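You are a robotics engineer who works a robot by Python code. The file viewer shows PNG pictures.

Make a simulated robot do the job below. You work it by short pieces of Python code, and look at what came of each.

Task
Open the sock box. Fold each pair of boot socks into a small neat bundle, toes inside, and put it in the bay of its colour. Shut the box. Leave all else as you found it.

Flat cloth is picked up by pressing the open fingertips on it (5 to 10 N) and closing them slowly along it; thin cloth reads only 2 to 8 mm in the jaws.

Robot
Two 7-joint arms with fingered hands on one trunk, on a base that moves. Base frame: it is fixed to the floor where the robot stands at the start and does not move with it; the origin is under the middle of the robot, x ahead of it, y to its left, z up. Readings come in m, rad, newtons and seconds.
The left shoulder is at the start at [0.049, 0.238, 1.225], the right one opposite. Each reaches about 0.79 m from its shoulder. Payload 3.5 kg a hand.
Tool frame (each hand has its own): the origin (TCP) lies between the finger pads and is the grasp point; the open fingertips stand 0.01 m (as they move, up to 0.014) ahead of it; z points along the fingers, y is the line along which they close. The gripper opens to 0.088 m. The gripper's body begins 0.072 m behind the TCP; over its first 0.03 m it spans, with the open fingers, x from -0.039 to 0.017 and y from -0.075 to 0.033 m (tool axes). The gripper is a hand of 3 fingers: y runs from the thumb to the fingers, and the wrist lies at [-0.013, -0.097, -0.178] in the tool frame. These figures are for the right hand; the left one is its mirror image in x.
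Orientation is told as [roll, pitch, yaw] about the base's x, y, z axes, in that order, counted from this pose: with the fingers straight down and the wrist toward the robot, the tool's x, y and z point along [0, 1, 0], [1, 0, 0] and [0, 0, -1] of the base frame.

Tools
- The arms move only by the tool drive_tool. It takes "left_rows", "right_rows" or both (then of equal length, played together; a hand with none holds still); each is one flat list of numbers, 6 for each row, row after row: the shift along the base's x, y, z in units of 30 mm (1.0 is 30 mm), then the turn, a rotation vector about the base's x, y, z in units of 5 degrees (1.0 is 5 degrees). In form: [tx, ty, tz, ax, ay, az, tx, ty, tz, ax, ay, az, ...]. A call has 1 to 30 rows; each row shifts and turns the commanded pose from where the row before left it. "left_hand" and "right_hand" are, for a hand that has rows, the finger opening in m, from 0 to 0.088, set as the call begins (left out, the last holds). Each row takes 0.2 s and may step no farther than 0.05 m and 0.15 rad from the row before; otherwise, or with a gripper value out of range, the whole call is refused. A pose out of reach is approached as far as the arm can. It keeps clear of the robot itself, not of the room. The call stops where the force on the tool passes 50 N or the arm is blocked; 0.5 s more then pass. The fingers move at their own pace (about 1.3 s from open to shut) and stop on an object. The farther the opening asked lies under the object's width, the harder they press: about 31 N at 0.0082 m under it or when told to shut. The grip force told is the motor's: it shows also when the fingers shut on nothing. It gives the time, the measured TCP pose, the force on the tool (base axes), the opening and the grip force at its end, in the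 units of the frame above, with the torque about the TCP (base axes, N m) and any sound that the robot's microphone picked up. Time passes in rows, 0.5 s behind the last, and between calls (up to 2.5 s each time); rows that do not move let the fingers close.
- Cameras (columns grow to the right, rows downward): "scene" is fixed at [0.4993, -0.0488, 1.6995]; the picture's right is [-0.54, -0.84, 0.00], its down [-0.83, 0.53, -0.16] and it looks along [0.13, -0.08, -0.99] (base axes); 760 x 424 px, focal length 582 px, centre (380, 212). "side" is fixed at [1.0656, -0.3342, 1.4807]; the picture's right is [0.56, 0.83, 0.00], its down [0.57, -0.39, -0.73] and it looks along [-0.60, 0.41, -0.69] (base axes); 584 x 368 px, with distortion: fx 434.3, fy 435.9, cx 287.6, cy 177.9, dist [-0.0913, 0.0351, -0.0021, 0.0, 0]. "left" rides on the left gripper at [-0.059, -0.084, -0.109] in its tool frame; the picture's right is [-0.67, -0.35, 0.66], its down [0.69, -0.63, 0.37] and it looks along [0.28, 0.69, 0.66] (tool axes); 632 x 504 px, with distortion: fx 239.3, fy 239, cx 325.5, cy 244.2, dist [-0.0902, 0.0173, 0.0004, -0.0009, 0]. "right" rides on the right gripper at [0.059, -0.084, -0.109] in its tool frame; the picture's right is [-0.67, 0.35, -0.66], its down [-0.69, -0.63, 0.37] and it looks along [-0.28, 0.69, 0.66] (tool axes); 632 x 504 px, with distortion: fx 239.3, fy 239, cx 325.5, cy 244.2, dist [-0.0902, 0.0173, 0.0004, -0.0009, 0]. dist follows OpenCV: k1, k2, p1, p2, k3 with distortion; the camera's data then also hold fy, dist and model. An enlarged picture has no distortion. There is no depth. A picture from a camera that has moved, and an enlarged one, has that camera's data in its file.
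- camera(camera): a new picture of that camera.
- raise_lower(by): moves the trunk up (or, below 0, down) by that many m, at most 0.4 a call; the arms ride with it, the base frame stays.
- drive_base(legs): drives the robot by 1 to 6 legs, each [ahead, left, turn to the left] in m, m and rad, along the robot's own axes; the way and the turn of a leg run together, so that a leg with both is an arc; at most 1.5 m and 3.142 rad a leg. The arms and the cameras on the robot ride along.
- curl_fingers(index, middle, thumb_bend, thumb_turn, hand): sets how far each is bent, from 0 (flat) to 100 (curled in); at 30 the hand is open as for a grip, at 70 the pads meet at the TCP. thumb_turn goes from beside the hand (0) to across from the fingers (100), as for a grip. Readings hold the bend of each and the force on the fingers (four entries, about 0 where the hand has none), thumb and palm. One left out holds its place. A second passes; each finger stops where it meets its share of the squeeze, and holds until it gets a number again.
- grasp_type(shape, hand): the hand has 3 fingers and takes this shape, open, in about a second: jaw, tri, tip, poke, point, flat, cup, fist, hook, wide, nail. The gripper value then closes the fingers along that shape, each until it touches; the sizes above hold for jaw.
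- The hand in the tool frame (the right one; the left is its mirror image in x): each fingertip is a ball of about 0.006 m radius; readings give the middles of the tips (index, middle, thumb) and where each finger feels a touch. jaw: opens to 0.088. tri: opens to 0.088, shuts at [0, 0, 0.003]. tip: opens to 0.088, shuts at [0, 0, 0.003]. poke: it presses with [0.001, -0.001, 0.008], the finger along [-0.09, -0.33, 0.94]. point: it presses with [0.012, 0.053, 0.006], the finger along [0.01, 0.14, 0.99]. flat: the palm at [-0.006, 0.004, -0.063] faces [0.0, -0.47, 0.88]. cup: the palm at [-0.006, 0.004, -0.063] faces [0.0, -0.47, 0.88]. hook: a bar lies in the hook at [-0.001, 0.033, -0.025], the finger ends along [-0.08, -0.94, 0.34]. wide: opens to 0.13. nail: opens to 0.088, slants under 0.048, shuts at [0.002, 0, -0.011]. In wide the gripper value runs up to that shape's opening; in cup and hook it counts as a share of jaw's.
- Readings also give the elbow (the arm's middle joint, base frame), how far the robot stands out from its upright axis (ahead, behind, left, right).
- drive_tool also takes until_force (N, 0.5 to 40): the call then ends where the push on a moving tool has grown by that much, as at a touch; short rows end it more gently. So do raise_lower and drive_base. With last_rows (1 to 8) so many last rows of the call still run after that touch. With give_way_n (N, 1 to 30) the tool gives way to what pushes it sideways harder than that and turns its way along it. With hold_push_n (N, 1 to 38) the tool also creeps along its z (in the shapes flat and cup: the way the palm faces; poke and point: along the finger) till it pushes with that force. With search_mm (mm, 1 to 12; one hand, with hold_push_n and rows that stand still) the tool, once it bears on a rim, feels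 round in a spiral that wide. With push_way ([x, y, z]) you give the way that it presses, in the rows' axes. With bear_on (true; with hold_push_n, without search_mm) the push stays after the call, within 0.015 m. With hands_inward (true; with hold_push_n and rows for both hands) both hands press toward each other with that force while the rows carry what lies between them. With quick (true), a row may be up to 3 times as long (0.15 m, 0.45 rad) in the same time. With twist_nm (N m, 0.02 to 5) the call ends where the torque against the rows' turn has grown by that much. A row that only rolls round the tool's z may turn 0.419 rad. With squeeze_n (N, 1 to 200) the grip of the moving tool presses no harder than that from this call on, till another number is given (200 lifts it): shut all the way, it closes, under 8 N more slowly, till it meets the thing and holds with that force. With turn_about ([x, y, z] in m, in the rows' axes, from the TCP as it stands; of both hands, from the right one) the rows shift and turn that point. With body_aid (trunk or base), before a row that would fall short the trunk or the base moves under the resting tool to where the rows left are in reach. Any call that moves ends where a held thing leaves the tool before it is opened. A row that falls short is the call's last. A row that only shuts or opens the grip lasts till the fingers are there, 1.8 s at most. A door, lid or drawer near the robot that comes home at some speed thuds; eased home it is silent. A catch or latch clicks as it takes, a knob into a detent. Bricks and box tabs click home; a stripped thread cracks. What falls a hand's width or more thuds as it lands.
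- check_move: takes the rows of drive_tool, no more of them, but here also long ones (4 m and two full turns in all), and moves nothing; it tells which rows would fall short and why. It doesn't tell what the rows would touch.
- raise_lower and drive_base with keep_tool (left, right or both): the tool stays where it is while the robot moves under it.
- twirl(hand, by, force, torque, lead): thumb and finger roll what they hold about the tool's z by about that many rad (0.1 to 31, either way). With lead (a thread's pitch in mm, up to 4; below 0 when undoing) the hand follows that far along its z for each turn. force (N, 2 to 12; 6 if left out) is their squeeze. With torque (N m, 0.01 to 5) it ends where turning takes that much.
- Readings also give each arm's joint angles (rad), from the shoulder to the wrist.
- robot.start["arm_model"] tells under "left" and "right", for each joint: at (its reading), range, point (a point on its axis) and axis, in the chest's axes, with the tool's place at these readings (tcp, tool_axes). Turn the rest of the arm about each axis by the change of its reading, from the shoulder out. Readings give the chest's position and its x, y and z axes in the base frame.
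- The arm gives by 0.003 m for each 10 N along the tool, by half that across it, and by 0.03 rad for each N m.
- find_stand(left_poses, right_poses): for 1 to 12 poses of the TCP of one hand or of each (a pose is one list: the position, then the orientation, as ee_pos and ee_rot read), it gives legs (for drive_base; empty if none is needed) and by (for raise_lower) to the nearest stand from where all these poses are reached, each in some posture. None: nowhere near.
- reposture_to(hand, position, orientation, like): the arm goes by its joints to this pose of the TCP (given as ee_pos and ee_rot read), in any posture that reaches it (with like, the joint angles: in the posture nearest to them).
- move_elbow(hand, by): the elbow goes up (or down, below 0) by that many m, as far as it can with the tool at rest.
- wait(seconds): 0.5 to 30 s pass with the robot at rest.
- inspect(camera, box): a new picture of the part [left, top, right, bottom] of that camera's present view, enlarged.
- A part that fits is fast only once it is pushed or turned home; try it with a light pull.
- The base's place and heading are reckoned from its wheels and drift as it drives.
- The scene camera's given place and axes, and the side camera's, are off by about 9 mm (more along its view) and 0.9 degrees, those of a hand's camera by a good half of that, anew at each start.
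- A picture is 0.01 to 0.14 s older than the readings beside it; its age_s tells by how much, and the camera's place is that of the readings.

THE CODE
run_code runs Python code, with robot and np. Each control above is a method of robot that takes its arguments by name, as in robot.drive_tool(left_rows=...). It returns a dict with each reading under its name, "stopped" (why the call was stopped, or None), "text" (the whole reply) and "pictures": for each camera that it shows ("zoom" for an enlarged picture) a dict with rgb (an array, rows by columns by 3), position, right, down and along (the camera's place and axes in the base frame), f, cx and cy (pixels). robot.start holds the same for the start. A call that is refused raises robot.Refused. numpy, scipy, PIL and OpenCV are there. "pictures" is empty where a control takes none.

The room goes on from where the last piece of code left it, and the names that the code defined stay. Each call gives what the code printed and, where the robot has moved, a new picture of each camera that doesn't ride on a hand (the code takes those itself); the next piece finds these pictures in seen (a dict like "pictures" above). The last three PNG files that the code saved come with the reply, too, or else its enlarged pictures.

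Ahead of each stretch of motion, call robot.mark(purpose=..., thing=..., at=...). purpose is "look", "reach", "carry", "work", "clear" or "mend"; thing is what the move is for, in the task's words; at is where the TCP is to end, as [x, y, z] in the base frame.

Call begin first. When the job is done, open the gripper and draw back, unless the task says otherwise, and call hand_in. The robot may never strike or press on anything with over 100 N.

Request:
begin()

```text
The code runs in /workdir/runs/start0.
time: 0.0
left_ee_pos: [0.5431, 0.1406, 1.1254]
left_ee_rot: [0.003, 0.0, 0.0]
left_ft_force: [0.1, 0.2, -0.2]
left_torque: [-0.01, 0.0, 0.03]
left_grip_width: 0.0878
left_grasp_force: 0.0
left_shape: jaw
left_bend: [30.0, 30.0, 30.0, 97.0]
left_finger forces: [0.0, 0.1, 0.1, 0.1, 0.1, 0.1]
left_fingertips: [[-0.0047, 0.0493, 0.0019], [0.0094, 0.0507, 0.0026], [0.0004, -0.0499, 0.0005]]
left_joint angles: [1.016, 0.077, 0.035, 1.794, 1.299, -2.864, 1.525]
left_elbow: [0.3018, 0.2136, 1.0646]
right_ee_pos: [0.3806, -0.2717, 0.9699]
right_ee_rot: [0.0, 0.002, 0.001]
right_ft_force: [0.4, 0.3, -0.3]
right_torque: [0.0, -0.01, 0.01]
right_grip_width: 0.0877
right_grasp_force: 0.0
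right_shape: jaw
right_bend: [30.0, 30.0, 30.0, 97.0]
right_finger forces: [0.0, 0.1, 0.0, 0.0, 0.1, 0.0]
right_fingertips: [[0.0045, 0.0493, 0.0024], [-0.0091, 0.0499, 0.003], [-0.0004, -0.0502, 0.0007]]
right_joint angles: [0.168, 0.569, -0.003, 2.429, 1.25, -2.225, 1.26]
right_elbow: [0.0906, -0.4002, 0.9655]
trunk travel left (down, up): [-0.294, 0.161]
robot x, y, heading: [-0.0033, -0.0012, -0.003]
stands out: [0.607, 0.23, 0.304, 0.472]
chest position: [-0.0058, -0.0005, 1.2199]
chest axes: [[0.9974, 0.0001, -0.0721], [0.0, 1.0, 0.0008], [0.0721, -0.0008, 0.9974]]
at 0 s; pictures: scene, side
```

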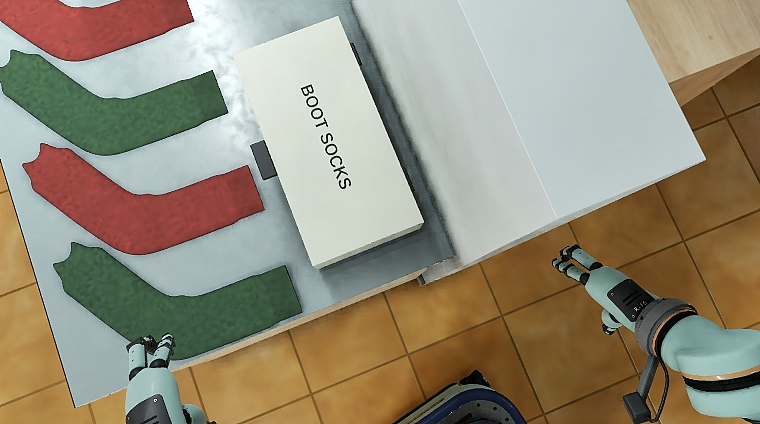

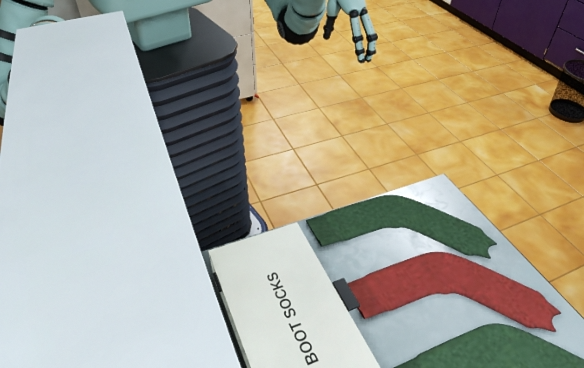

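```python
import numpy as np, cv2, json
from PIL import Image
print(robot.start.keys())
for k,v in robot.start['pictures'].items():
    print(k,{a:(b if a!='rgb' else b.shape) for a,b in v.items()})
print(robot.start['arm_model'])
P={}
for c in ['scene','side','left','right']:
    r=robot.camera(camera=c)
    P[c]=r['pictures'][c]
    print(c,{a:(b if a!='rgb' else b.shape) for a,b in P[c].items()})
def save(name,rgb,s=1):
    im=Image.fromarray(np.asarray(rgb).astype(np.uint8))
    if s!=1: im=im.resize((int(im.width*s),int(im.height*s)),Image.LANCZOS)
    im.save(name)
save('scene.png',P['scene']['rgb'],2)
save('left.png',P['left']['rgb'],1.5)
save('right.png',P['right']['rgb'],1.5)
```

```text
dict_keys(['stopped', 'text', 'time', 'left_ee_pos', 'left_ee_rot', 'left_ft_force', 'left_torque', 'left_grip_width', 'left_grasp_force', 'left_shape', 'left_bend', 'left_finger forces', 'left_fingertips', 'left_joint angles', 'left_elbow', 'right_ee_pos', 'right_ee_rot', 'right_ft_force', 'right_torque', 'right_grip_width', 'right_grasp_force', 'right_shape', 'right_bend', 'right_finger forces', 'right_fingertips', 'right_joint angles', 'right_elbow', 'trunk travel left (down, up)', 'robot x, y, heading', 'stands out', 'chest position', 'chest axes', 'pictures', 'arm_model'])
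scene {'position': array([ 0.4993, -0.0488,  1.6995]), 'right': array([-0.5376, -0.8432,  0.    ]), 'down': array([-0.8329,  0.531 , -0.156 ]), 'along': array([ 0.1316, -0.0839, -0.9878]), 'f': 582.5, 'cx': 380.0, 'cy': 212.0, 'age_s': 0.107, 'rgb': (424, 760, 3)}
right {'position': array([ 0.2945, -0.2125,  1.0803]), 'right': array([ 0.3482, -0.67  ,  0.6557]), 'down': array([-0.6313, -0.6846, -0.3643]), 'along': array([ 0.693 , -0.287 , -0.6614]), 'f': 239.3, 'cx': 325.5, 'cy': 244.2, 'fy': 239.0, 'dist': array([-0.0902,  0.0173,  0.0004, -0.0009,  0.    ]), 'model': 'radial', 'age_s': 0.033, 'rgb': (504, 632, 3)}
left {'position': array([0.4609, 0.0819, 1.2345]), 'right': array([-0.3484, -0.6695, -0.6561]), 'down': array([-0.6298,  0.6857, -0.365 ]), 'along': array([ 0.6942,  0.286 , -0.6605]), 'f': 239.3, 'cx': 325.5, 'cy': 244.2, 'fy': 239.0, 'dist': array([-0.0902,  0.0173,  0.0004, -0.0009,  0.    ]), 'model': 'radial', 'age_s': 0.036, 'rgb': (504, 632, 3)}
side {'position': array([ 1.0656, -0.3342,  1.4807]), 'right': array([0.5639, 0.8258, 0.    ]), 'down': array([ 0.5685, -0.3882, -0.7253]), 'along': array([-0.599 ,  0.409 , -0.6884]), 'f': 434.3, 'cx': 287.6, 'cy': 177.9, 'fy': 435.9, 'dist': array([-0.0913,  0.0351, -0.0021,  0.    ,  0.    ]), 'model': 'radial', 'age_s': 0.06, 'rgb': (368, 584, 3)}
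{'left': {'at': [1.01543, 0.0761, 0.03491, 1.79333, 1.298, -2.86443, 1.52542], 'range': [[-1.15192, 2.96706], [-0.40143, 2.56563], [-2.56563, 2.56563], [0.03491, 2.51327], [-2.86234, 2.86234], [-2.86234, 2.86234], [-3.00197, 3.00197]], 'point': [[0.0371, 0.1739, 0.0009], [0.0541, 0.2386, 0.0099], [0.129, 0.2331, -0.0402], [0.3193, 0.2141, -0.1335], [0.3767, 0.1929, -0.0597], [0.4419, 0.1544, 0.1194], [0.4782, 0.1544, 0.0781]], 'axis': [[0.0006, -0.9556, -0.2948], [0.5254, -0.2505, 0.8132], [-0.8298, 0.0606, 0.5548], [-0.1698, -0.9744, -0.1475], [-0.3353, 0.1978, -0.9211], [-0.9801, -0.0393, -0.1946], [-0.6596, 0.0004, 0.7516]], 'slides': [False, False, False, False, False, False, False], 'tcp': [0.5518, 0.1416, -0.0507], 'tool_axes': [[0.0002, 1.0, -0.0004], [0.9972, -0.0002, 0.0745], [0.0745, -0.0004, -0.9972]]}, 'right': {'at': [0.1672, 0.56968, -0.00419, 2.42897, 1.24896, -2.22617, 1.25926], 'range': [[-1.15192, 2.96706], [-0.40143, 2.56563], [-2.56563, 2.56563], [0.03491, 2.51327], [-2.86234, 2.86234], [-2.86234, 2.86234], [-3.00197, 3.00197]], 'point': [[0.0371, -0.1721, 0.0012], [0.0404, -0.2394, 0.0015], [0.0551, -0.2878, -0.0733], [0.1177, -0.3993, -0.2434], [0.1901, -0.368, -0.1887], [0.2915, -0.2824, -0.0467], [0.3278, -0.2825, -0.0881]], 'axis': [[-0.0007, -0.9551, 0.2963], [-0.9857, -0.0492, -0.1611], [0.1622, -0.5361, -0.8284], [-0.0415, -0.8425, 0.5371], [0.5219, 0.4401, 0.7307], [0.9496, -0.2657, 0.1664], [0.6584, -0.0008, -0.7527]], 'slides': [False, False, False, False, False, False, False], 'tcp': [0.4011, -0.2699, -0.217], 'tool_axes': [[0.0005, 1.0, -0.0007], [0.9974, -0.0004, 0.0728], [0.0728, -0.0007, -0.9973]]}}
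scene {'position': array([ 0.4993, -0.0488,  1.6995]), 'right': array([-0.5376, -0.8432,  0.    ]), 'down': array([-0.8329,  0.531 , -0.156 ]), 'along': array([ 0.1316, -0.0839, -0.9878]), 'f': 582.5, 'cx': 380.0, 'cy': 212.0, 'age_s': 0.107, 'rgb': (424, 760, 3)}
side {'position': array([ 1.0656, -0.3342,  1.4807]), 'right': array([0.5639, 0.8258, 0.    ]), 'down': array([ 0.5685, -0.3882, -0.7253]), 'along': array([-0.599 ,  0.409 , -0.6884]), 'f': 434.3, 'cx': 287.6, 'cy': 177.9, 'fy': 435.9, 'dist': array([-0.0913,  0.0351, -0.0021,  0.    ,  0.    ]), 'model': 'radial', 'age_s': 0.06, 'rgb': (368, 584, 3)}
left {'position': array([0.4609, 0.0819, 1.2345]), 'right': array([-0.3484, -0.6695, -0.6561]), 'down': array([-0.6298,  0.6857, -0.365 ]), 'along': array([ 0.6942,  0.286 , -0.6605]), 'f': 239.3, 'cx': 325.5, 'cy': 244.2, 'fy': 239.0, 'dist': array([-0.0902,  0.0173,  0.0004, -0.0009,  0.    ]), 'model': 'radial', 'age_s': 0.036, 'rgb': (504, 632, 3)}
right {'position': array([ 0.2945, -0.2125,  1.0803]), 'right': array([ 0.3482, -0.67  ,  0.6557]), 'down': array([-0.6313, -0.6846, -0.3643]), 'along': array([ 0.693 , -0.287 , -0.6614]), 'f': 239.3, 'cx': 325.5, 'cy': 244.2, 'fy': 239.0, 'dist': array([-0.0902,  0.0173,  0.0004, -0.0009,  0.    ]), 'model': 'radial', 'age_s': 0.033, 'rgb': (504, 632, 3)}
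at 0 s; pictures: scene.png, left.png, right.png
```

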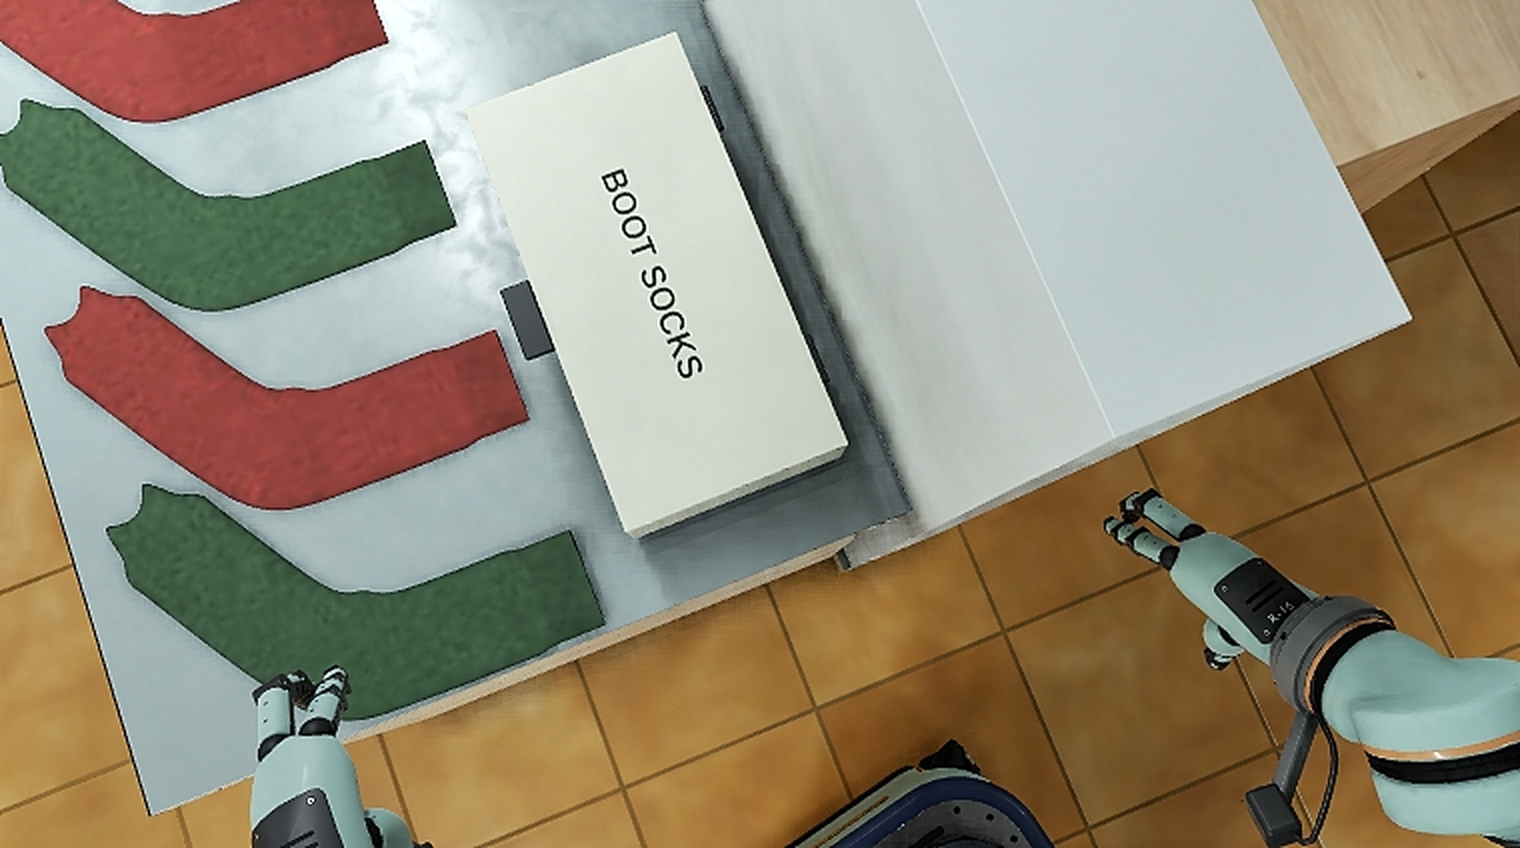

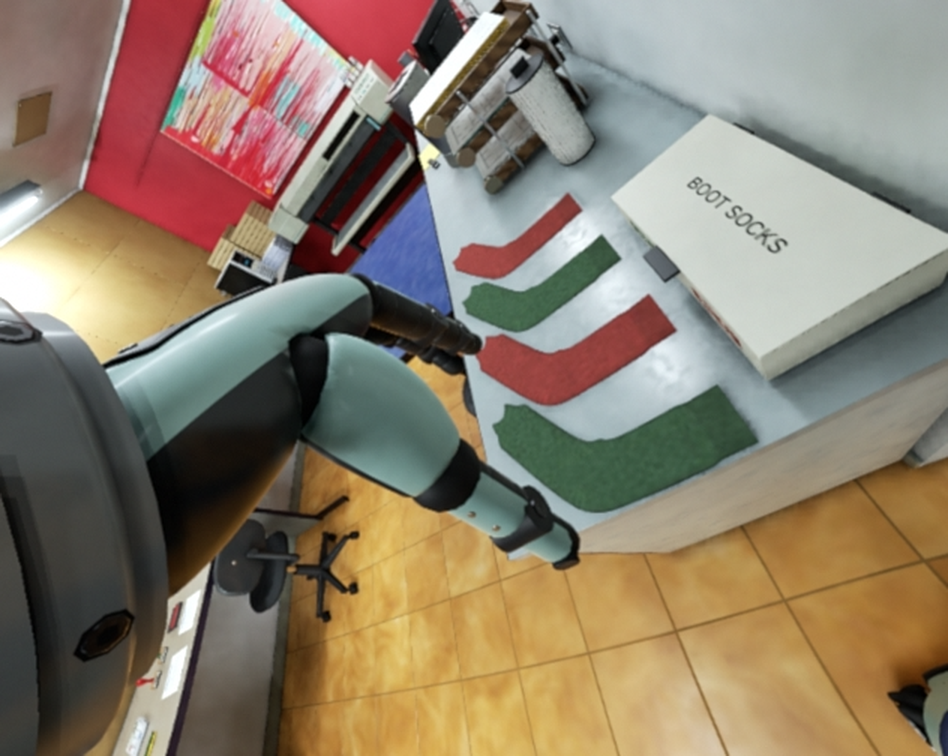

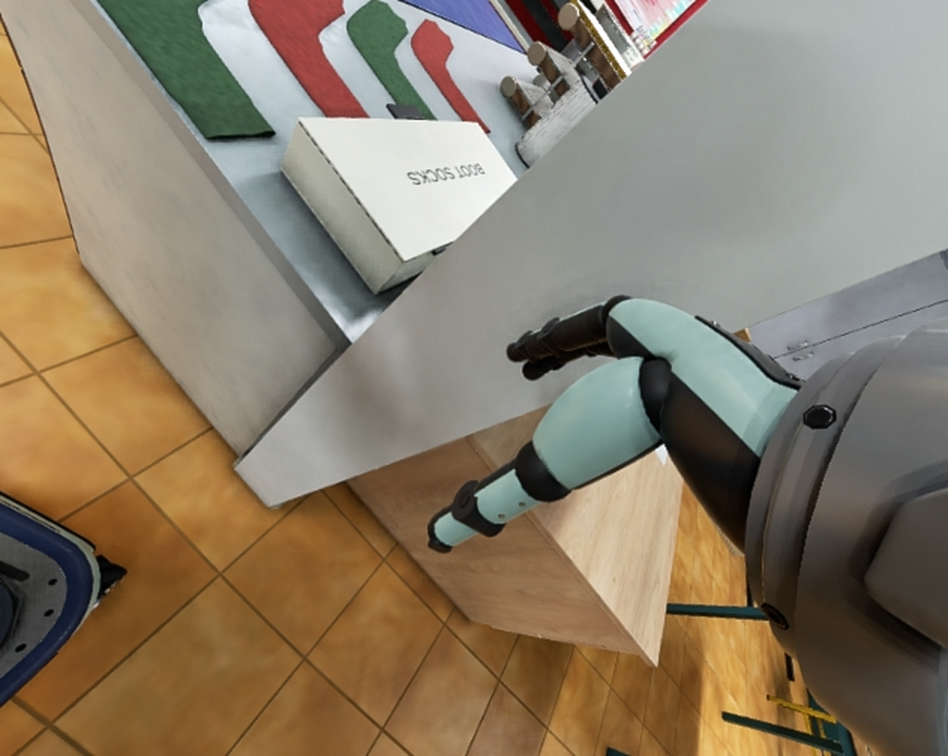

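```python
def K(c):
    return np.array([[c['f'],0,c['cx']],[0,c.get('fy',c['f']),c['cy']],[0,0,1.]])
def Rm(c):
    return np.array([c['right'],c['down'],c['along']],float)
def ray(c,uv):
    d=c.get('dist',None)
    p=cv2.undistortPoints(np.array([[uv]],float),K(c),np.array(d,float) if d is not None else None)[0,0] if d is None else cv2.undistortPointsIter(np.array([[uv]],float),K(c),np.array(d,float),None,None,(cv2.TERM_CRITERIA_COUNT|cv2.TERM_CRITERIA_EPS,100,1e-9))[0,0]
    v=Rm(c).T@np.array([p[0],p[1],1.]); return v/np.linalg.norm(v)
def onz(c,uv,z):
    v=ray(c,uv); o=np.array(c['position']); return o+v*(z-o[2])/v[2]
def proj(c,X):
    X=np.atleast_2d(np.array(X,float)); q=(X-np.array(c['position']))@Rm(c).T
    d=c.get('dist',None)
    uv,_=cv2.projectPoints(q,np.zeros(3),np.zeros(3),K(c),np.array(d,float) if d is not None else None)
    return uv[:,0]
def tri(obs):
    A=np.zeros((3,3));b=np.zeros(3)
    for c,uv in obs:
        v=ray(c,uv);M=np.eye(3)-np.outer(v,v);A+=M;b+=M@np.array(c['position'])
    X=np.linalg.solve(A,b)
    return X,[np.round(proj(c,X)[0]-np.array(uv),1) for c,uv in obs]
np.set_printoptions(precision=4,suppress=True,linewidth=150)
for n,(c,b) in enumerate([('left',[400,60,632,280]),('right',[150,0,400,220]),('side',[180,180,440,368])]):
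    r=robot.inspect(camera=c,box=b); z=r['pictures']['zoom']; P['z%d'%n]=z
    print({a:(b if a!='rgb' else b.shape) for a,b in z.items()})
    save('z%d.png'%n,z['rgb'])
```

```text
{'position': array([0.4609, 0.0819, 1.2345]), 'right': array([-0.3484, -0.6695, -0.6561]), 'down': array([-0.6298,  0.6857, -0.365 ]), 'along': array([ 0.6942,  0.286 , -0.6605]), 'f': 482.6, 'cx': -111.7, 'cy': 422.9, 'age_s': 0.036, 'rgb': (504, 632, 3)}
{'position': array([ 0.2945, -0.2125,  1.0803]), 'right': array([ 0.3482, -0.67  ,  0.6557]), 'down': array([-0.6313, -0.6846, -0.3643]), 'along': array([ 0.693 , -0.287 , -0.6614]), 'f': 481.3, 'cx': 430.9, 'cy': 553.2, 'age_s': 0.033, 'rgb': (504, 632, 3)}
{'position': array([ 1.0656, -0.3342,  1.4807]), 'right': array([0.5639, 0.8258, 0.    ]), 'down': array([ 0.5685, -0.3882, -0.7253]), 'along': array([-0.599 ,  0.409 , -0.6884]), 'f': 837.0, 'cx': 247.0, 'cy': -4.1, 'age_s': 0.06, 'rgb': (372, 584, 3)}
at 0 s; pictures: z0.png, z1.png, z2.png
```

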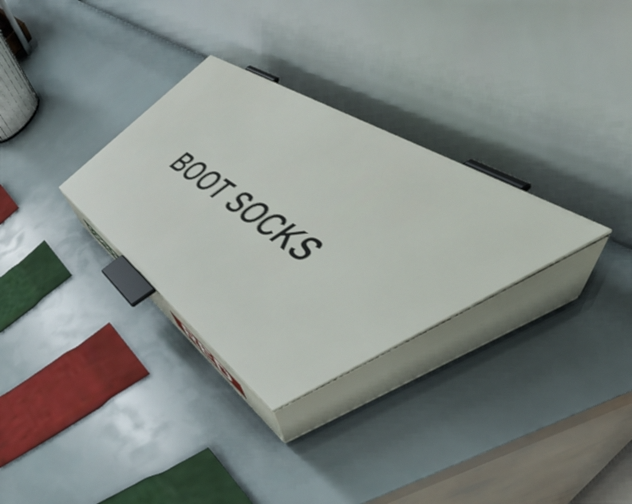

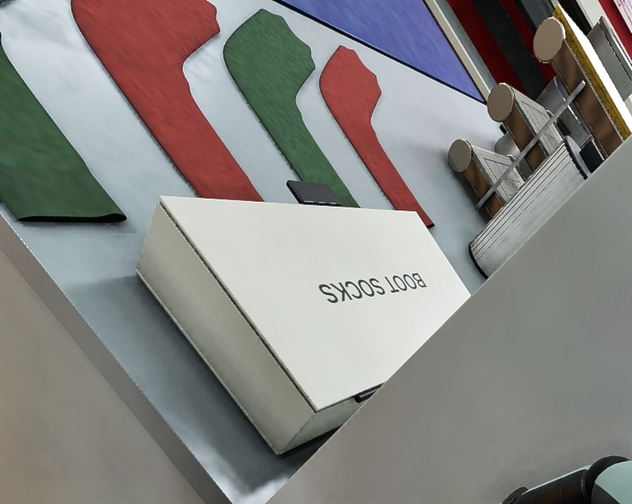

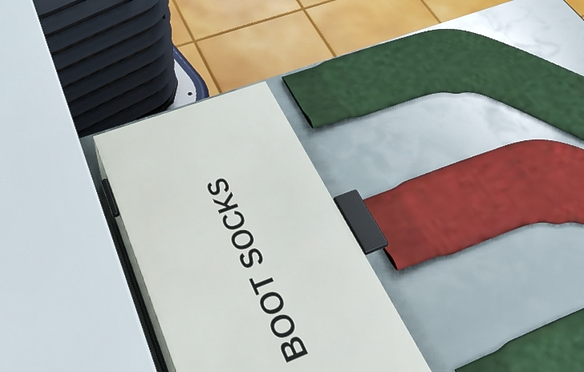

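```python
S,z0,z1,z2=P['scene'],P['z0'],P['z1'],P['z2']
pts={
'lidFN':[(S,(313.5,266)),(z0,(273,408)),(z1,(160,196)),(z2,(266,81))],
'lidBN':[(S,(423.5,222)),(z0,(611,231)),(z1,(316,410)),(z2,(94,137))],
'lidBF':[(S,(338,16)),(z0,(211,55))],
'lidFF':[(S,(233.5,55)),(z0,(59,187)),(z1,(415,211))],
'botFN':[(z0,(285,443)),(z1,(137,270))],
'botBN':[(z0,(577,298)),(z1,(279,454))],
'tabN':[(S,(264,179.5)),(z0,(133,302)),(z1,(288,181)),(z2,(356,190))],
'tabF':[(S,(250.5,145)),(z0,(102,268)),(z1,(327,184)),(z2,(387,243))],
'g1cuffF':[(S,(285.5,265.5)),(z0,(209,448)),(z1,(126,218)),(z2,(313,127))],
'g1cuffN':[(S,(302.5,312)),(z1,(19,220)),(z2,(283,77))],
'r1cuffF':[(S,(248,165)),(z0,(109,323)),(z2,(398,270))],
'g2cuffF':[(S,(213,70.5)),(z0,(46,241))],
'g2cuffN':[(S,(228,112.5)),(z0,(72,276))],
'ctrcorner':[(S,(75,407.5)),(P['side'],(443,174))],
'wallTopF':[(S,(557,218)),(P['side'],(123,12))],
'wallTopB':[(S,(705.5,160)),(P['side'],(17,28))],
}
for k,o in pts.items():
    X,e=tri(o); print(k,X,e)
```

```text
lidFN [ 0.6097 -0.0055  0.8289] [array([ 2.4, -9.3]), array([-4.5,  7.1]), array([-15.8, -11.4]), array([-4.9, -1. ])]
lidBN [ 0.5734 -0.1795  0.8295] [array([ 3.1, -6.9]), array([-7.1,  9.6]), array([-8.2, -4.4]), array([-2.5, -3.6])]
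lidBF [ 0.9045 -0.235   0.8511] [array([2.9, 0.7]), array([-5.6,  2. ])]
lidFF [ 0.9514 -0.0745  0.8339] [array([ 5.8, -5.1]), array([-1.3,  3.4]), array([-5.1, -6.7])]
botFN [ 0.6129 -0.0126  0.7598] [array([-0.6, -4.4]), array([-5.2, -0.4])]
botBN [ 0.5752 -0.185   0.7651] [array([ 0.1, -4.1]), array([-3.2,  0.2])]
tabN [ 0.7616 -0.0121  0.8294] [array([ 3.6, -8.9]), array([-4.2,  7. ]), array([-8.7, -7.2]), array([-5.1, -2.4])]
tabF [ 0.8184 -0.0228  0.8296] [array([ 4.2, -8.3]), array([-3.8,  6.6]), array([-6.7, -5.4]), array([-3.8, -3.3])]
g1cuffF [0.6431 0.035  0.7599] [array([ 2.8, -9.3]), array([-4.7,  4.7]), array([-15.5,  -8.1]), array([-4. , -1.6])]
g1cuffN [0.5659 0.0541 0.7535] [array([ 1.1, -8.6]), array([-26.3, -11.6]), array([-2.1, -0.2])]
r1cuffF [0.8167 0.0041 0.7555] [array([ 2.7, -6.5]), array([-4.5,  8.4]), array([-3.1, -4.7])]
g2cuffF [ 0.9645 -0.0281  0.7854] [array([ 5. , -0.1]), array([-6.3,  2.4])]
g2cuffN [ 0.8891 -0.012   0.7855] [array([ 4.6, -0. ]), array([-6.4,  2.1])]
ctrcorner [0.624  0.4517 0.7274] [array([ 0.2, -0.1]), array([ 0.1, -0. ])]
wallTopF [ 0.4812 -0.1997  1.2522] [array([-0.5,  0.1]), array([-0.3, -0.1])]
wallTopB [ 0.4557 -0.3261  1.2548] [array([ 2.5, -1. ]), array([1.7, 0.5])]
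at 0 s; pictures: none, as the robot has not moved
```

```python
for n,(c,b) in enumerate([('scene',[0,100,180,300]),('side',[400,180,584,350]),('right',[100,0,260,120])]):
    r=robot.inspect(camera=c,box=b); z=r['pictures']['zoom']; P['y%d'%n]=z
    save('y%d.png'%n,z['rgb'],1.5)
```

```text
at 0 s; pictures: y0.png, y1.png, y2.png
```

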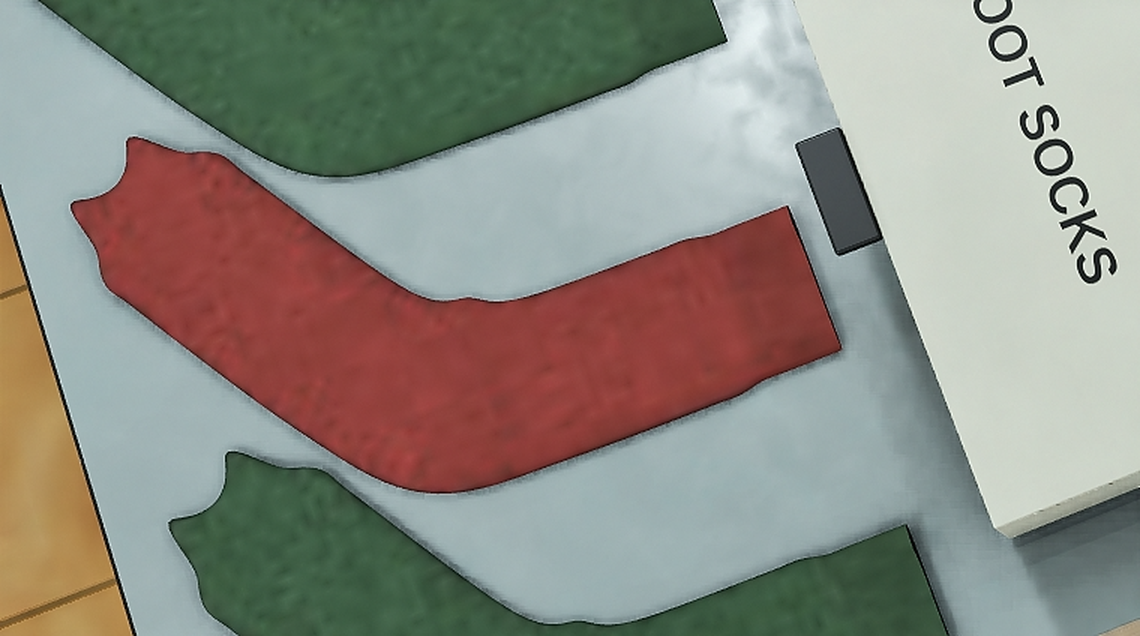

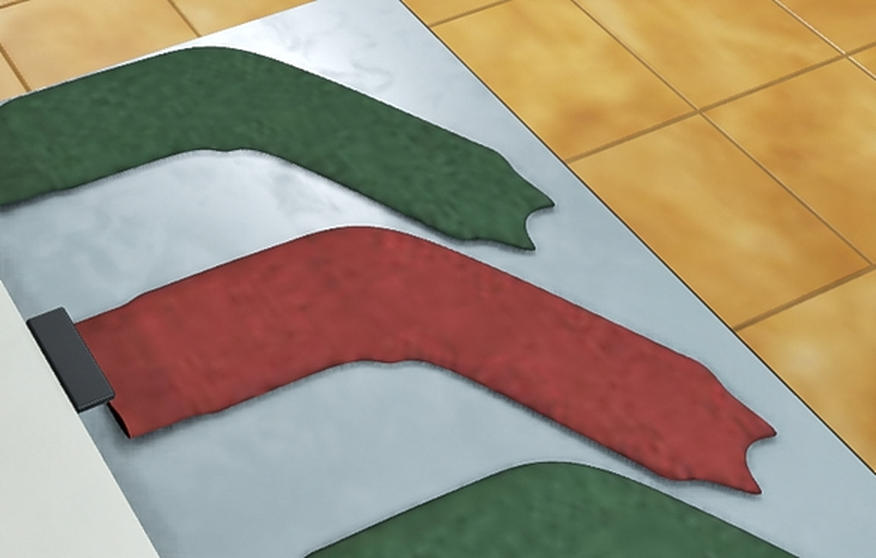

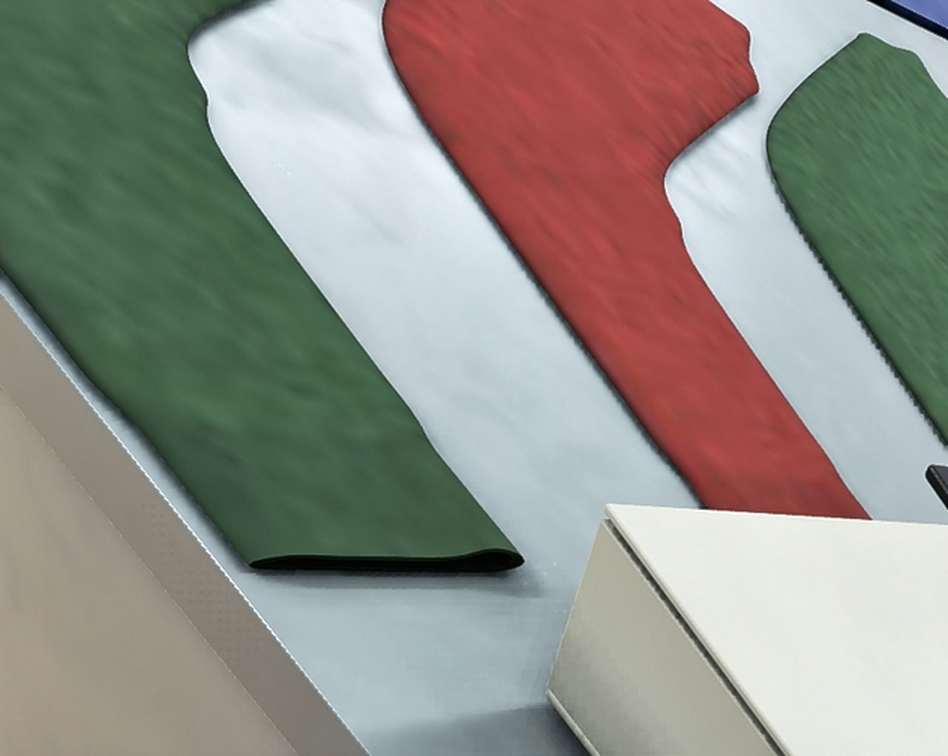

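```python
from scipy.spatial.transform import Rotation as Rot
R0=np.array([[0,1,0],[1,0,0],[0,0,-1.]]).T
def Rtool(rpy): return Rot.from_euler('xyz',rpy).as_matrix()@R0
def tips(r,h): return np.array(r[h+'_ee_pos'])+np.array(r[h+'_fingertips'])@Rtool(r[h+'_ee_rot']).T
st=robot.start
def draw(z,X,name,s=1.5):
    im=cv2.resize(np.ascontiguousarray(z['rgb']),None,fx=s,fy=s,interpolation=cv2.INTER_CUBIC)
    for i,p in enumerate(proj(z,X)):
        if np.all(np.abs(p)<5000):
            cv2.circle(im,(int(p[0]*s),int(p[1]*s)),4,(255,0,255),1); cv2.putText(im,str(i),(int(p[0]*s)+5,int(p[1]*s)),0,0.5,(255,0,255))
    save(name,im)
for n,(c,b,h) in enumerate([('scene',[100,320,230,424],'left'),('scene',[530,230,660,345],'right'),('side',[300,0,400,75],'left')]):
    r=robot.inspect(camera=c,box=b); z=r['pictures']['zoom']; P['t%d'%n]=z
    draw(z,tips(st,h),'t%d.png'%n); print(proj(z,tips(st,h))*1.5, z['f'])
```

```text
[[589.0177  34.6174]
 [508.5617  75.5234]
 [871.0807 603.734 ]] 2374.7
[[354.8997 147.0425]
 [401.3597 112.9219]
 [633.5885 510.6746]] 2147.5
[[506.9698 465.2412]
 [556.6381 453.3239]
 [259.0671 292.0255]] 2087.9
at 0 s; pictures: t0.png, t1.png, t2.png
```

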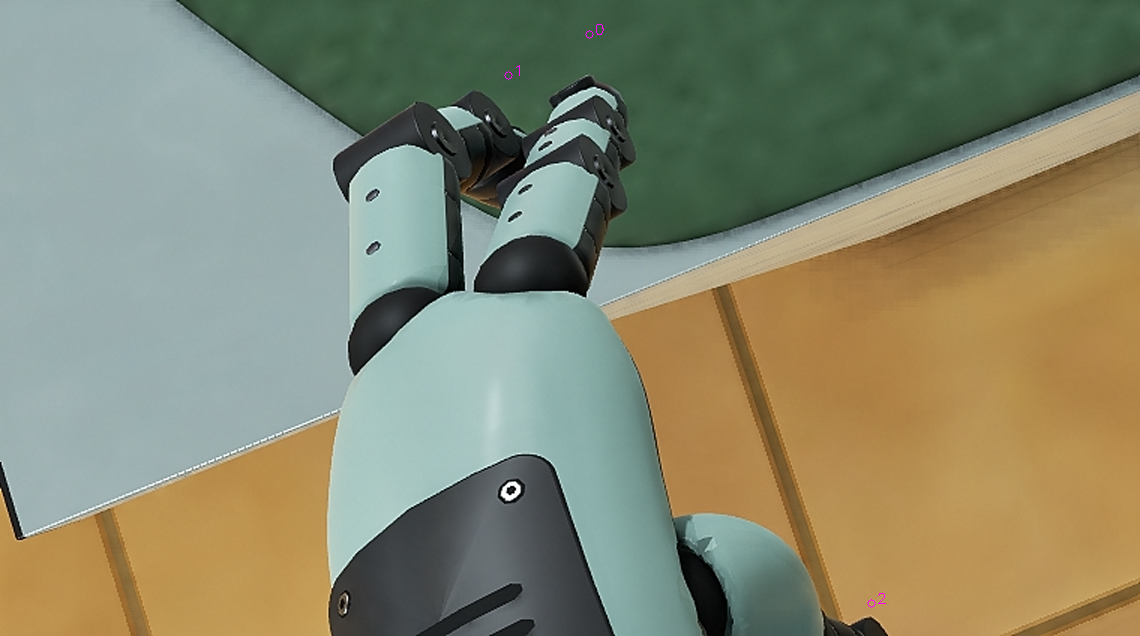

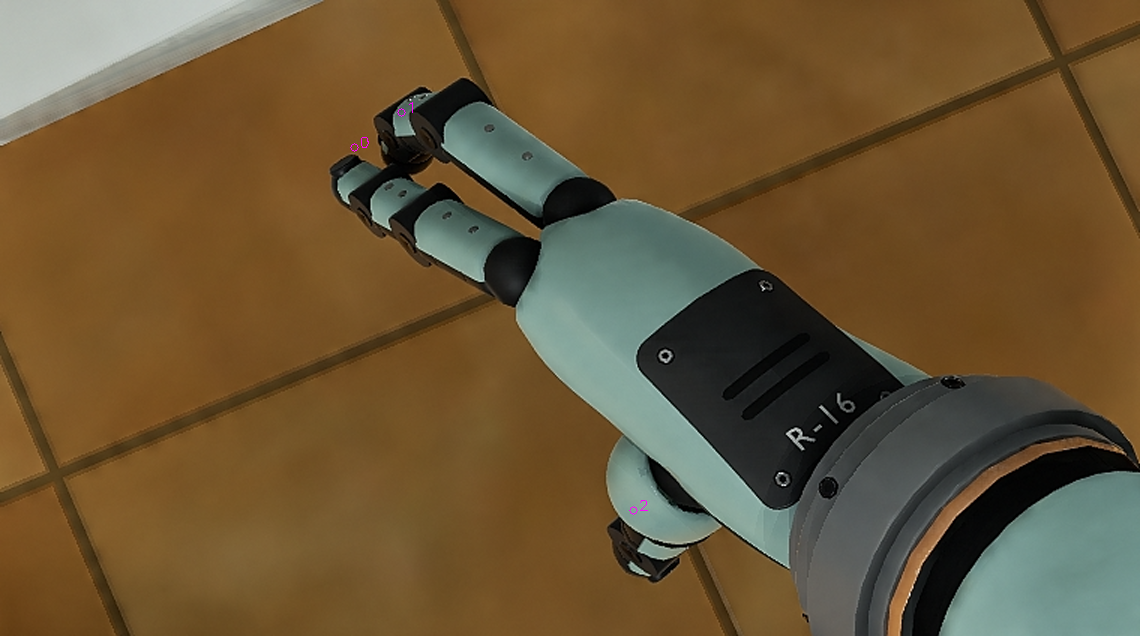

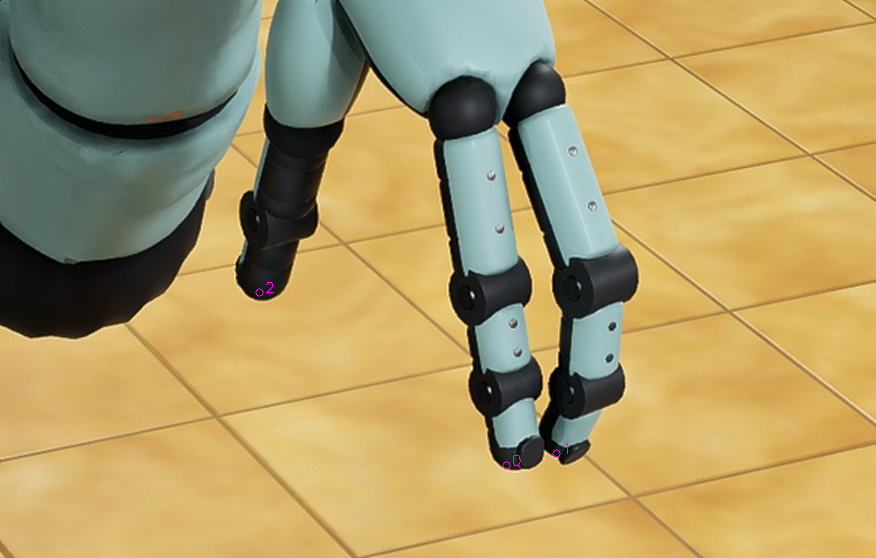

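```python
for n,(c,b,h) in enumerate([('left',[240,190,440,400],'left'),('right',[250,190,450,400],'right')]):
    r=robot.inspect(camera=c,box=b); z=r['pictures']['zoom']; P['h%d'%n]=z
    draw(z,tips(st,h),'h%d.png'%n); print(proj(z,tips(st,h))*1.5, z['f'])
```

```text
[[377.5715 166.5568]
 [336.8791 207.0975]
 [573.5988 631.4945]] 545.7
[[425.2902 159.8176]
 [462.7678 200.0554]
 [238.6345 604.664 ]] 543.7
at 0 s; pictures: h0.png, h1.png
```

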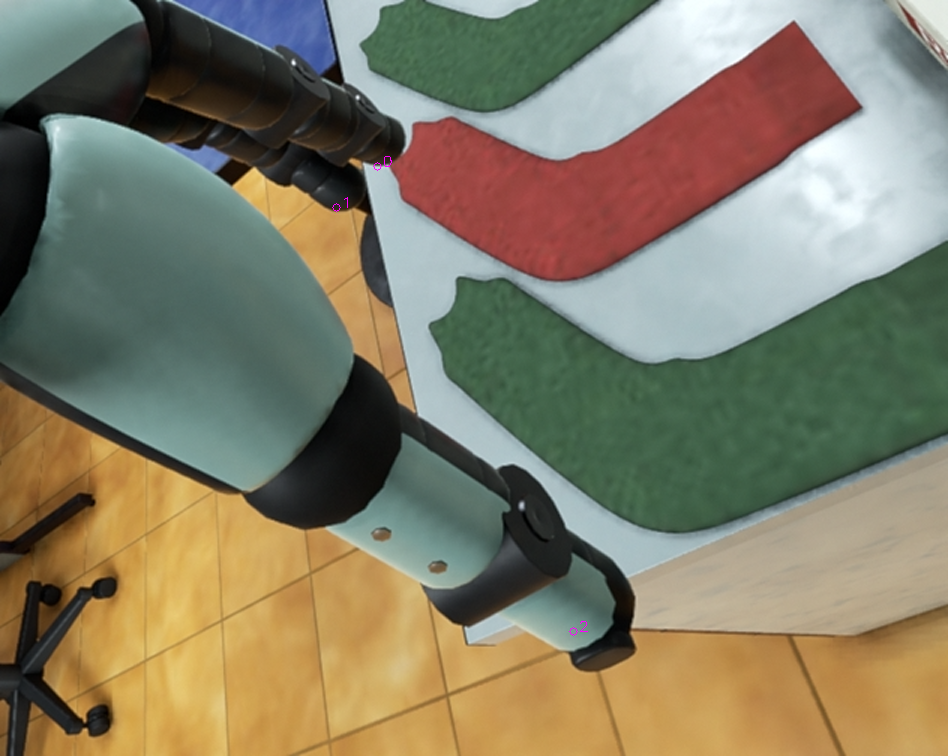

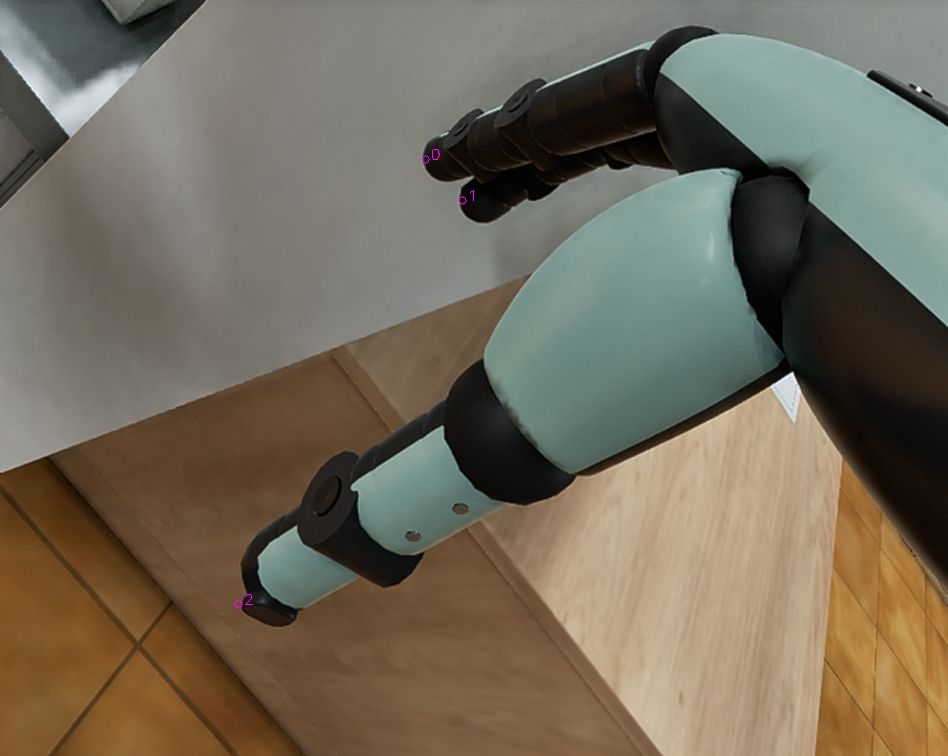

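```python
from scipy.optimize import least_squares
CN=['scene','side','left','right']
def corr(c,d):
    # d: 3 shift (camera axes), 3 rot (camera axes)
    R=Rm(c); U,_,Vt=np.linalg.svd(R); R=U@Vt
    R2=Rot.from_rotvec(d[3:]).as_matrix()@R
    o=dict(c); o['position']=np.array(c['position'])+R.T@d[:3]; o['right'],o['down'],o['along']=R2
    return o
for k,n in dict(scene='scene',side='side',left='left',right='right',z0='left',z1='right',z2='side',y0='scene',y1='side',y2='right',t0='scene',t1='scene',t2='side',h0='left',h1='right').items(): P[k]['cam']=n
def s15(u,v): return (u/1.5,v/1.5)
y0,y1,y2,h0,h1,t0,t1,t2=[P[k] for k in 'y0 y1 y2 h0 h1 t0 t1 t2'.split()]
pts.update({
'g1toeA':[(y0,s15(169,522)),(y1,s15(554,204)),(h0,s15(429,326))],
'g1toeB':[(y0,s15(228,452)),(y1,s15(535,249)),(h0,s15(458,278))],
'r1toeA':[(y0,s15(71,204)),(y1,s15(776,433))],
'r1toeB':[(y0,s15(130,137)),(y1,s15(760,492)),(h0,s15(414,123))],
'r1cuffN':[(y0,s15(841,348)),(z0,(149,374)),(h0,s15(862,107))],
'ctrcorner':[(t0,s15(20,538)),(P['side'],(443,174)),(h0,s15(467,644))],
})
TL,TR=tips(st,'left'),tips(st,'right')
known=[(t0,s15(590,108),TL[0],8),(t1,s15(352,183),TR[0],5),(t1,s15(640,555),TR[2],6),(t2,s15(513,445),TL[0],4),(t2,s15(565,435),TL[1],4),(t2,s15(262,275),TL[2],4),
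 (h0,s15(380,140),TL[0],3),(h0,s15(340,187),TL[1],3),(h0,s15(596,612),TL[2],6),(h1,s15(446,158),TR[0],3),(h1,s15(483,198),TR[1],3),(h1,s15(280,580),TR[2],6)]
names=list(pts)
def res(x):
    D={n:x[6*i:6*i+6] for i,n in enumerate(CN)}; X=x[24:].reshape(-1,3); out=[]
    for n in CN:
        s=1 if n in('scene','side') else 0.55
        out+=list(D[n][:3]/(np.array([0.005,0.005,0.009])*s))+list(D[n][3:]/(0.009*s))
    for k,Xk in zip(names,X):
        for c,uv in pts[k]: out+=list((proj(corr(c,D[c['cam']]),Xk)[0]-uv)/1.0)
    for c,uv,Xk,s in known: out+=list((proj(corr(c,D[c['cam']]),Xk)[0]-uv)/s)
    zl=[X[names.index(k)][2] for k in ['lidFN','lidBN','lidBF','lidFF']]; out+=list((np.array(zl)-np.mean(zl))/0.001)
    zl=[X[i][2] for i,k in enumerate(names) if 'cuff' in k or 'toe' in k]; out+=list((np.array(zl)-np.mean(zl))/0.002)
    return np.array(out)
x0=np.r_[np.zeros(24),np.concatenate([tri(pts[k])[0] for k in names])]
sol=least_squares(res,x0,loss='soft_l1',x_scale=0.01)
DC={n:sol.x[6*i:6*i+6] for i,n in enumerate(CN)}
print(DC, np.sqrt(np.mean(sol.fun**2)))
PT={}
for k,Xk in zip(names,sol.x[24:].reshape(-1,3)):
    PT[k]=Xk; print(k,Xk,[np.round(proj(corr(c,DC[c['cam']]),Xk)[0]-uv,1) for c,uv in pts[k]])
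for c,uv,Xk,s in known: print(c['cam'],np.round(proj(corr(c,DC[c['cam']]),Xk)[0]-uv,1))
```

```text
{'scene': array([-0.0061, -0.0019,  0.0027, -0.0135, -0.0086, -0.0087]), 'side': array([0.0005, 0.0021, 0.0033, 0.0022, 0.0011, 0.0035]), 'left': array([ 0.0007,  0.005 ,  0.0029, -0.0008,  0.0115, -0.0004]), 'right': array([-0.004 , -0.0003, -0.0083,  0.0042,  0.0062, -0.0019])} 0.5901546058782393
lidFN [ 0.6141 -0.0037  0.8239] [array([-0.6, -0.8]), array([-0. ,  0.9]), array([ 0.1, -0.1]), array([-0.9,  0.5])]
lidBN [ 0.5783 -0.1793  0.8227] [array([ 0. , -0.1]), array([0.3, 0.5]), array([ 1.5, -0.4]), array([ 0.3, -0.1])]
lidBF [ 0.9328 -0.2504  0.8233] [array([0. , 0.2]), array([-0.1, -0.2])]
lidFF [ 0.9674 -0.0738  0.8236] [array([-0.8,  0. ]), array([ 0.3, -0. ]), array([-0. ,  0.2])]
botFN [ 0.6142 -0.0035  0.7543] [array([-0.1, -1.2]), array([-0.9,  0.1])]
botBN [ 0.5787 -0.1788  0.7541] [array([-0.1, -0.8]), array([-1.3,  0.1])]
tabN [ 0.7666 -0.0107  0.8255] [array([-0.2, -0.5]), array([-0.1,  1.5]), array([ 0.6, -0.2]), array([-0.7,  0.1])]
tabF [ 0.8235 -0.0218  0.8264] [array([ 0.3, -0.1]), array([0.3, 0.9]), array([1.5, 0.2]), array([ 0.6, -0.3])]
g1cuffF [0.6475 0.0371 0.7548] [array([-0.5, -0.5]), array([-0.1, -0.1]), array([-0.4,  0.6]), array([ 0., -0.])]
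g1cuffN [0.5697 0.0532 0.7512] [array([-0.3, -0.5]), array([-0.2, -0.1]), array([-0.4,  0.2])]
r1cuffF [0.8234 0.0025 0.7532] [array([-0.4,  0.1]), array([0.6, 0.3]), array([0.1, 0.3])]
g2cuffF [ 0.9996 -0.0339  0.7511] [array([ 0.3, -0. ]), array([-0.2,  0.1])]
g2cuffN [ 0.9201 -0.0166  0.7504] [array([0.3, 0.5]), array([-0.4, -0.4])]
ctrcorner [0.637  0.4275 0.7485] [array([-0. , -0.2]), array([ 0.5, -0.8]), array([0.3, 0.5])]
wallTopF [ 0.4882 -0.2025  1.2496] [array([-0.3,  0.1]), array([-0.5, -0. ])]
wallTopB [ 0.4616 -0.3281  1.2522] [array([ 0.3, -0.1]), array([0.6, 0.1])]
g1toeA [0.8536 0.351  0.7501] [array([0.1, 0.3]), array([ 0.1, -0.1]), array([-0.1, -0.6])]
g1toeB [0.8693 0.309  0.75  ] [array([-0.,  0.]), array([-0.4,  0.1]), array([-0.9, -0.2])]
r1toeA [1.0296 0.3158 0.7505] [array([ 0.2, -0.1]), array([ 0.2, -0.3])]
r1toeB [1.0447 0.2732 0.751 ] [array([0.1, 0.2]), array([-0.1,  0.2]), array([-0.8, -0.3])]
r1cuffN [0.7445 0.0182 0.7505] [array([-0.2,  0.3]), array([ 0.3, -0.4]), array([-0.2, -0.1])]
scene [-0.1  4.1]
scene [4.5 5.5]
scene [ 1.9 -0.7]
side [0.9 0.9]
side [-0.5 -0.3]
side [ 2.5 -1.8]
left [2.1 2.5]
left [ 1.4 -0.9]
left [-9.  -3.2]
right [-0.3  0.6]
right [-1.2 -0.4]
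right [ 0.7 -3.6]
at 0 s; pictures: none, as the robot has not moved
```

```python
def cc(c,n): 
    o=corr(c,DC[n]); o['cam']=n; return o
TH=np.radians(-11.22); ZC=0.749
U=np.array([np.cos(TH),np.sin(TH),0]); V=np.array([-np.sin(TH),np.cos(TH),0]); Z=np.array([0,0,1.])
def W(u,v,z=0): return u*U+v*V+z*Z
def C(X): X=np.array(X); return np.array([X@U,X@V,X[2]])
for k in PT: print(k,C(PT[k]))
def topdown(c,z,ur,vr,ppm=1200,grid=0.05):
    # picture: as seen from the counter's front: right = -u, down = +v
    us=np.arange(ur[1],ur[0],-1/ppm); vs=np.arange(vr[0],vr[1],1/ppm)
    uu,vv=np.meshgrid(us,vs); X=uu[...,None]*U+vv[...,None]*V+z*Z
    q=(X.reshape(-1,3)-c['position'])@Rm(c).T
    x=q[:,0]/q[:,2]; y=q[:,1]/q[:,2]; r2=x*x+y*y
    d=c.get('dist',np.zeros(5)); k=1+d[0]*r2+d[1]*r2*r2
    xd=x*k+2*d[2]*x*y+d[3]*(r2+2*x*x); yd=y*k+d[2]*(r2+2*y*y)+2*d[3]*x*y
    mx=(c['f']*xd+c['cx']); my=(c.get('fy',c['f'])*yd+c['cy']); mx[q[:,2]<0.01]=-10
    im=cv2.remap(np.ascontiguousarray(c['rgb']),mx.reshape(uu.shape).astype(np.float32),my.reshape(uu.shape).astype(np.float32),cv2.INTER_CUBIC)
    if grid:
        ov=im.copy()
        for u in np.arange(np.ceil(ur[0]/grid)*grid,ur[1],grid):
            p=int(round((ur[1]-u)*ppm)); cv2.line(ov,(p,0),(p,im.shape[0]),(255,255,0),1); cv2.putText(im,'%.2f'%u,(p+2,12),0,0.42,(0,0,255),1);cv2.putText(ov,'%.2f'%u,(p+2,12),0,0.42,(0,0,255),1)
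        for v in np.arange(np.ceil(vr[0]/grid)*grid,vr[1],grid):
            p=int(round((v-vr[0])*ppm)); cv2.line(ov,(0,p),(im.shape[1],p),(255,255,0),1); cv2.putText(im,'%.2f'%v,(2,p-2),0,0.42,(0,0,255),1);cv2.putText(ov,'%.2f'%v,(2,p-2),0,0.42,(0,0,255),1)
        im=cv2.addWeighted(im,0.65,ov,0.35,0)
    return im
save('m0.png',topdown(cc(P['scene'],'scene'),0.752,(0.1,1.4),(-0.3,0.7),1000))
save('m1.png',topdown(cc(P['left'],'left'),0.752,(0.4,1.7),(-0.3,0.7),1000))
```

```text
lidFN [0.6031 0.1159 0.8239]
lidBN [ 0.6021 -0.0633  0.8227]
lidBF [ 0.9637 -0.0641  0.8233]
lidFF [0.9632 0.1158 0.8236]
botFN [0.6032 0.1161 0.7543]
botBN [ 0.6024 -0.0628  0.7541]
tabN [0.754  0.1387 0.8255]
tabF [0.812  0.1388 0.8264]
g1cuffF [0.6279 0.1624 0.7548]
g1cuffN [0.5485 0.163  0.7512]
r1cuffF [0.8072 0.1627 0.7532]
g2cuffF [0.9871 0.1612 0.7511]
g2cuffN [0.9058 0.1627 0.7504]
ctrcorner [0.5416 0.5432 0.7485]
wallTopF [ 0.5182 -0.1036  1.2496]
wallTopB [ 0.5166 -0.232   1.2522]
g1toeA [0.769  0.5104 0.7501]
g1toeB [0.7926 0.4723 0.75  ]
r1toeA [0.9485 0.5101 0.7505]
r1toeB [0.9716 0.4713 0.751 ]
r1cuffN [0.7267 0.1627 0.7505]
at 0 s; pictures: m0.png, m1.png
```

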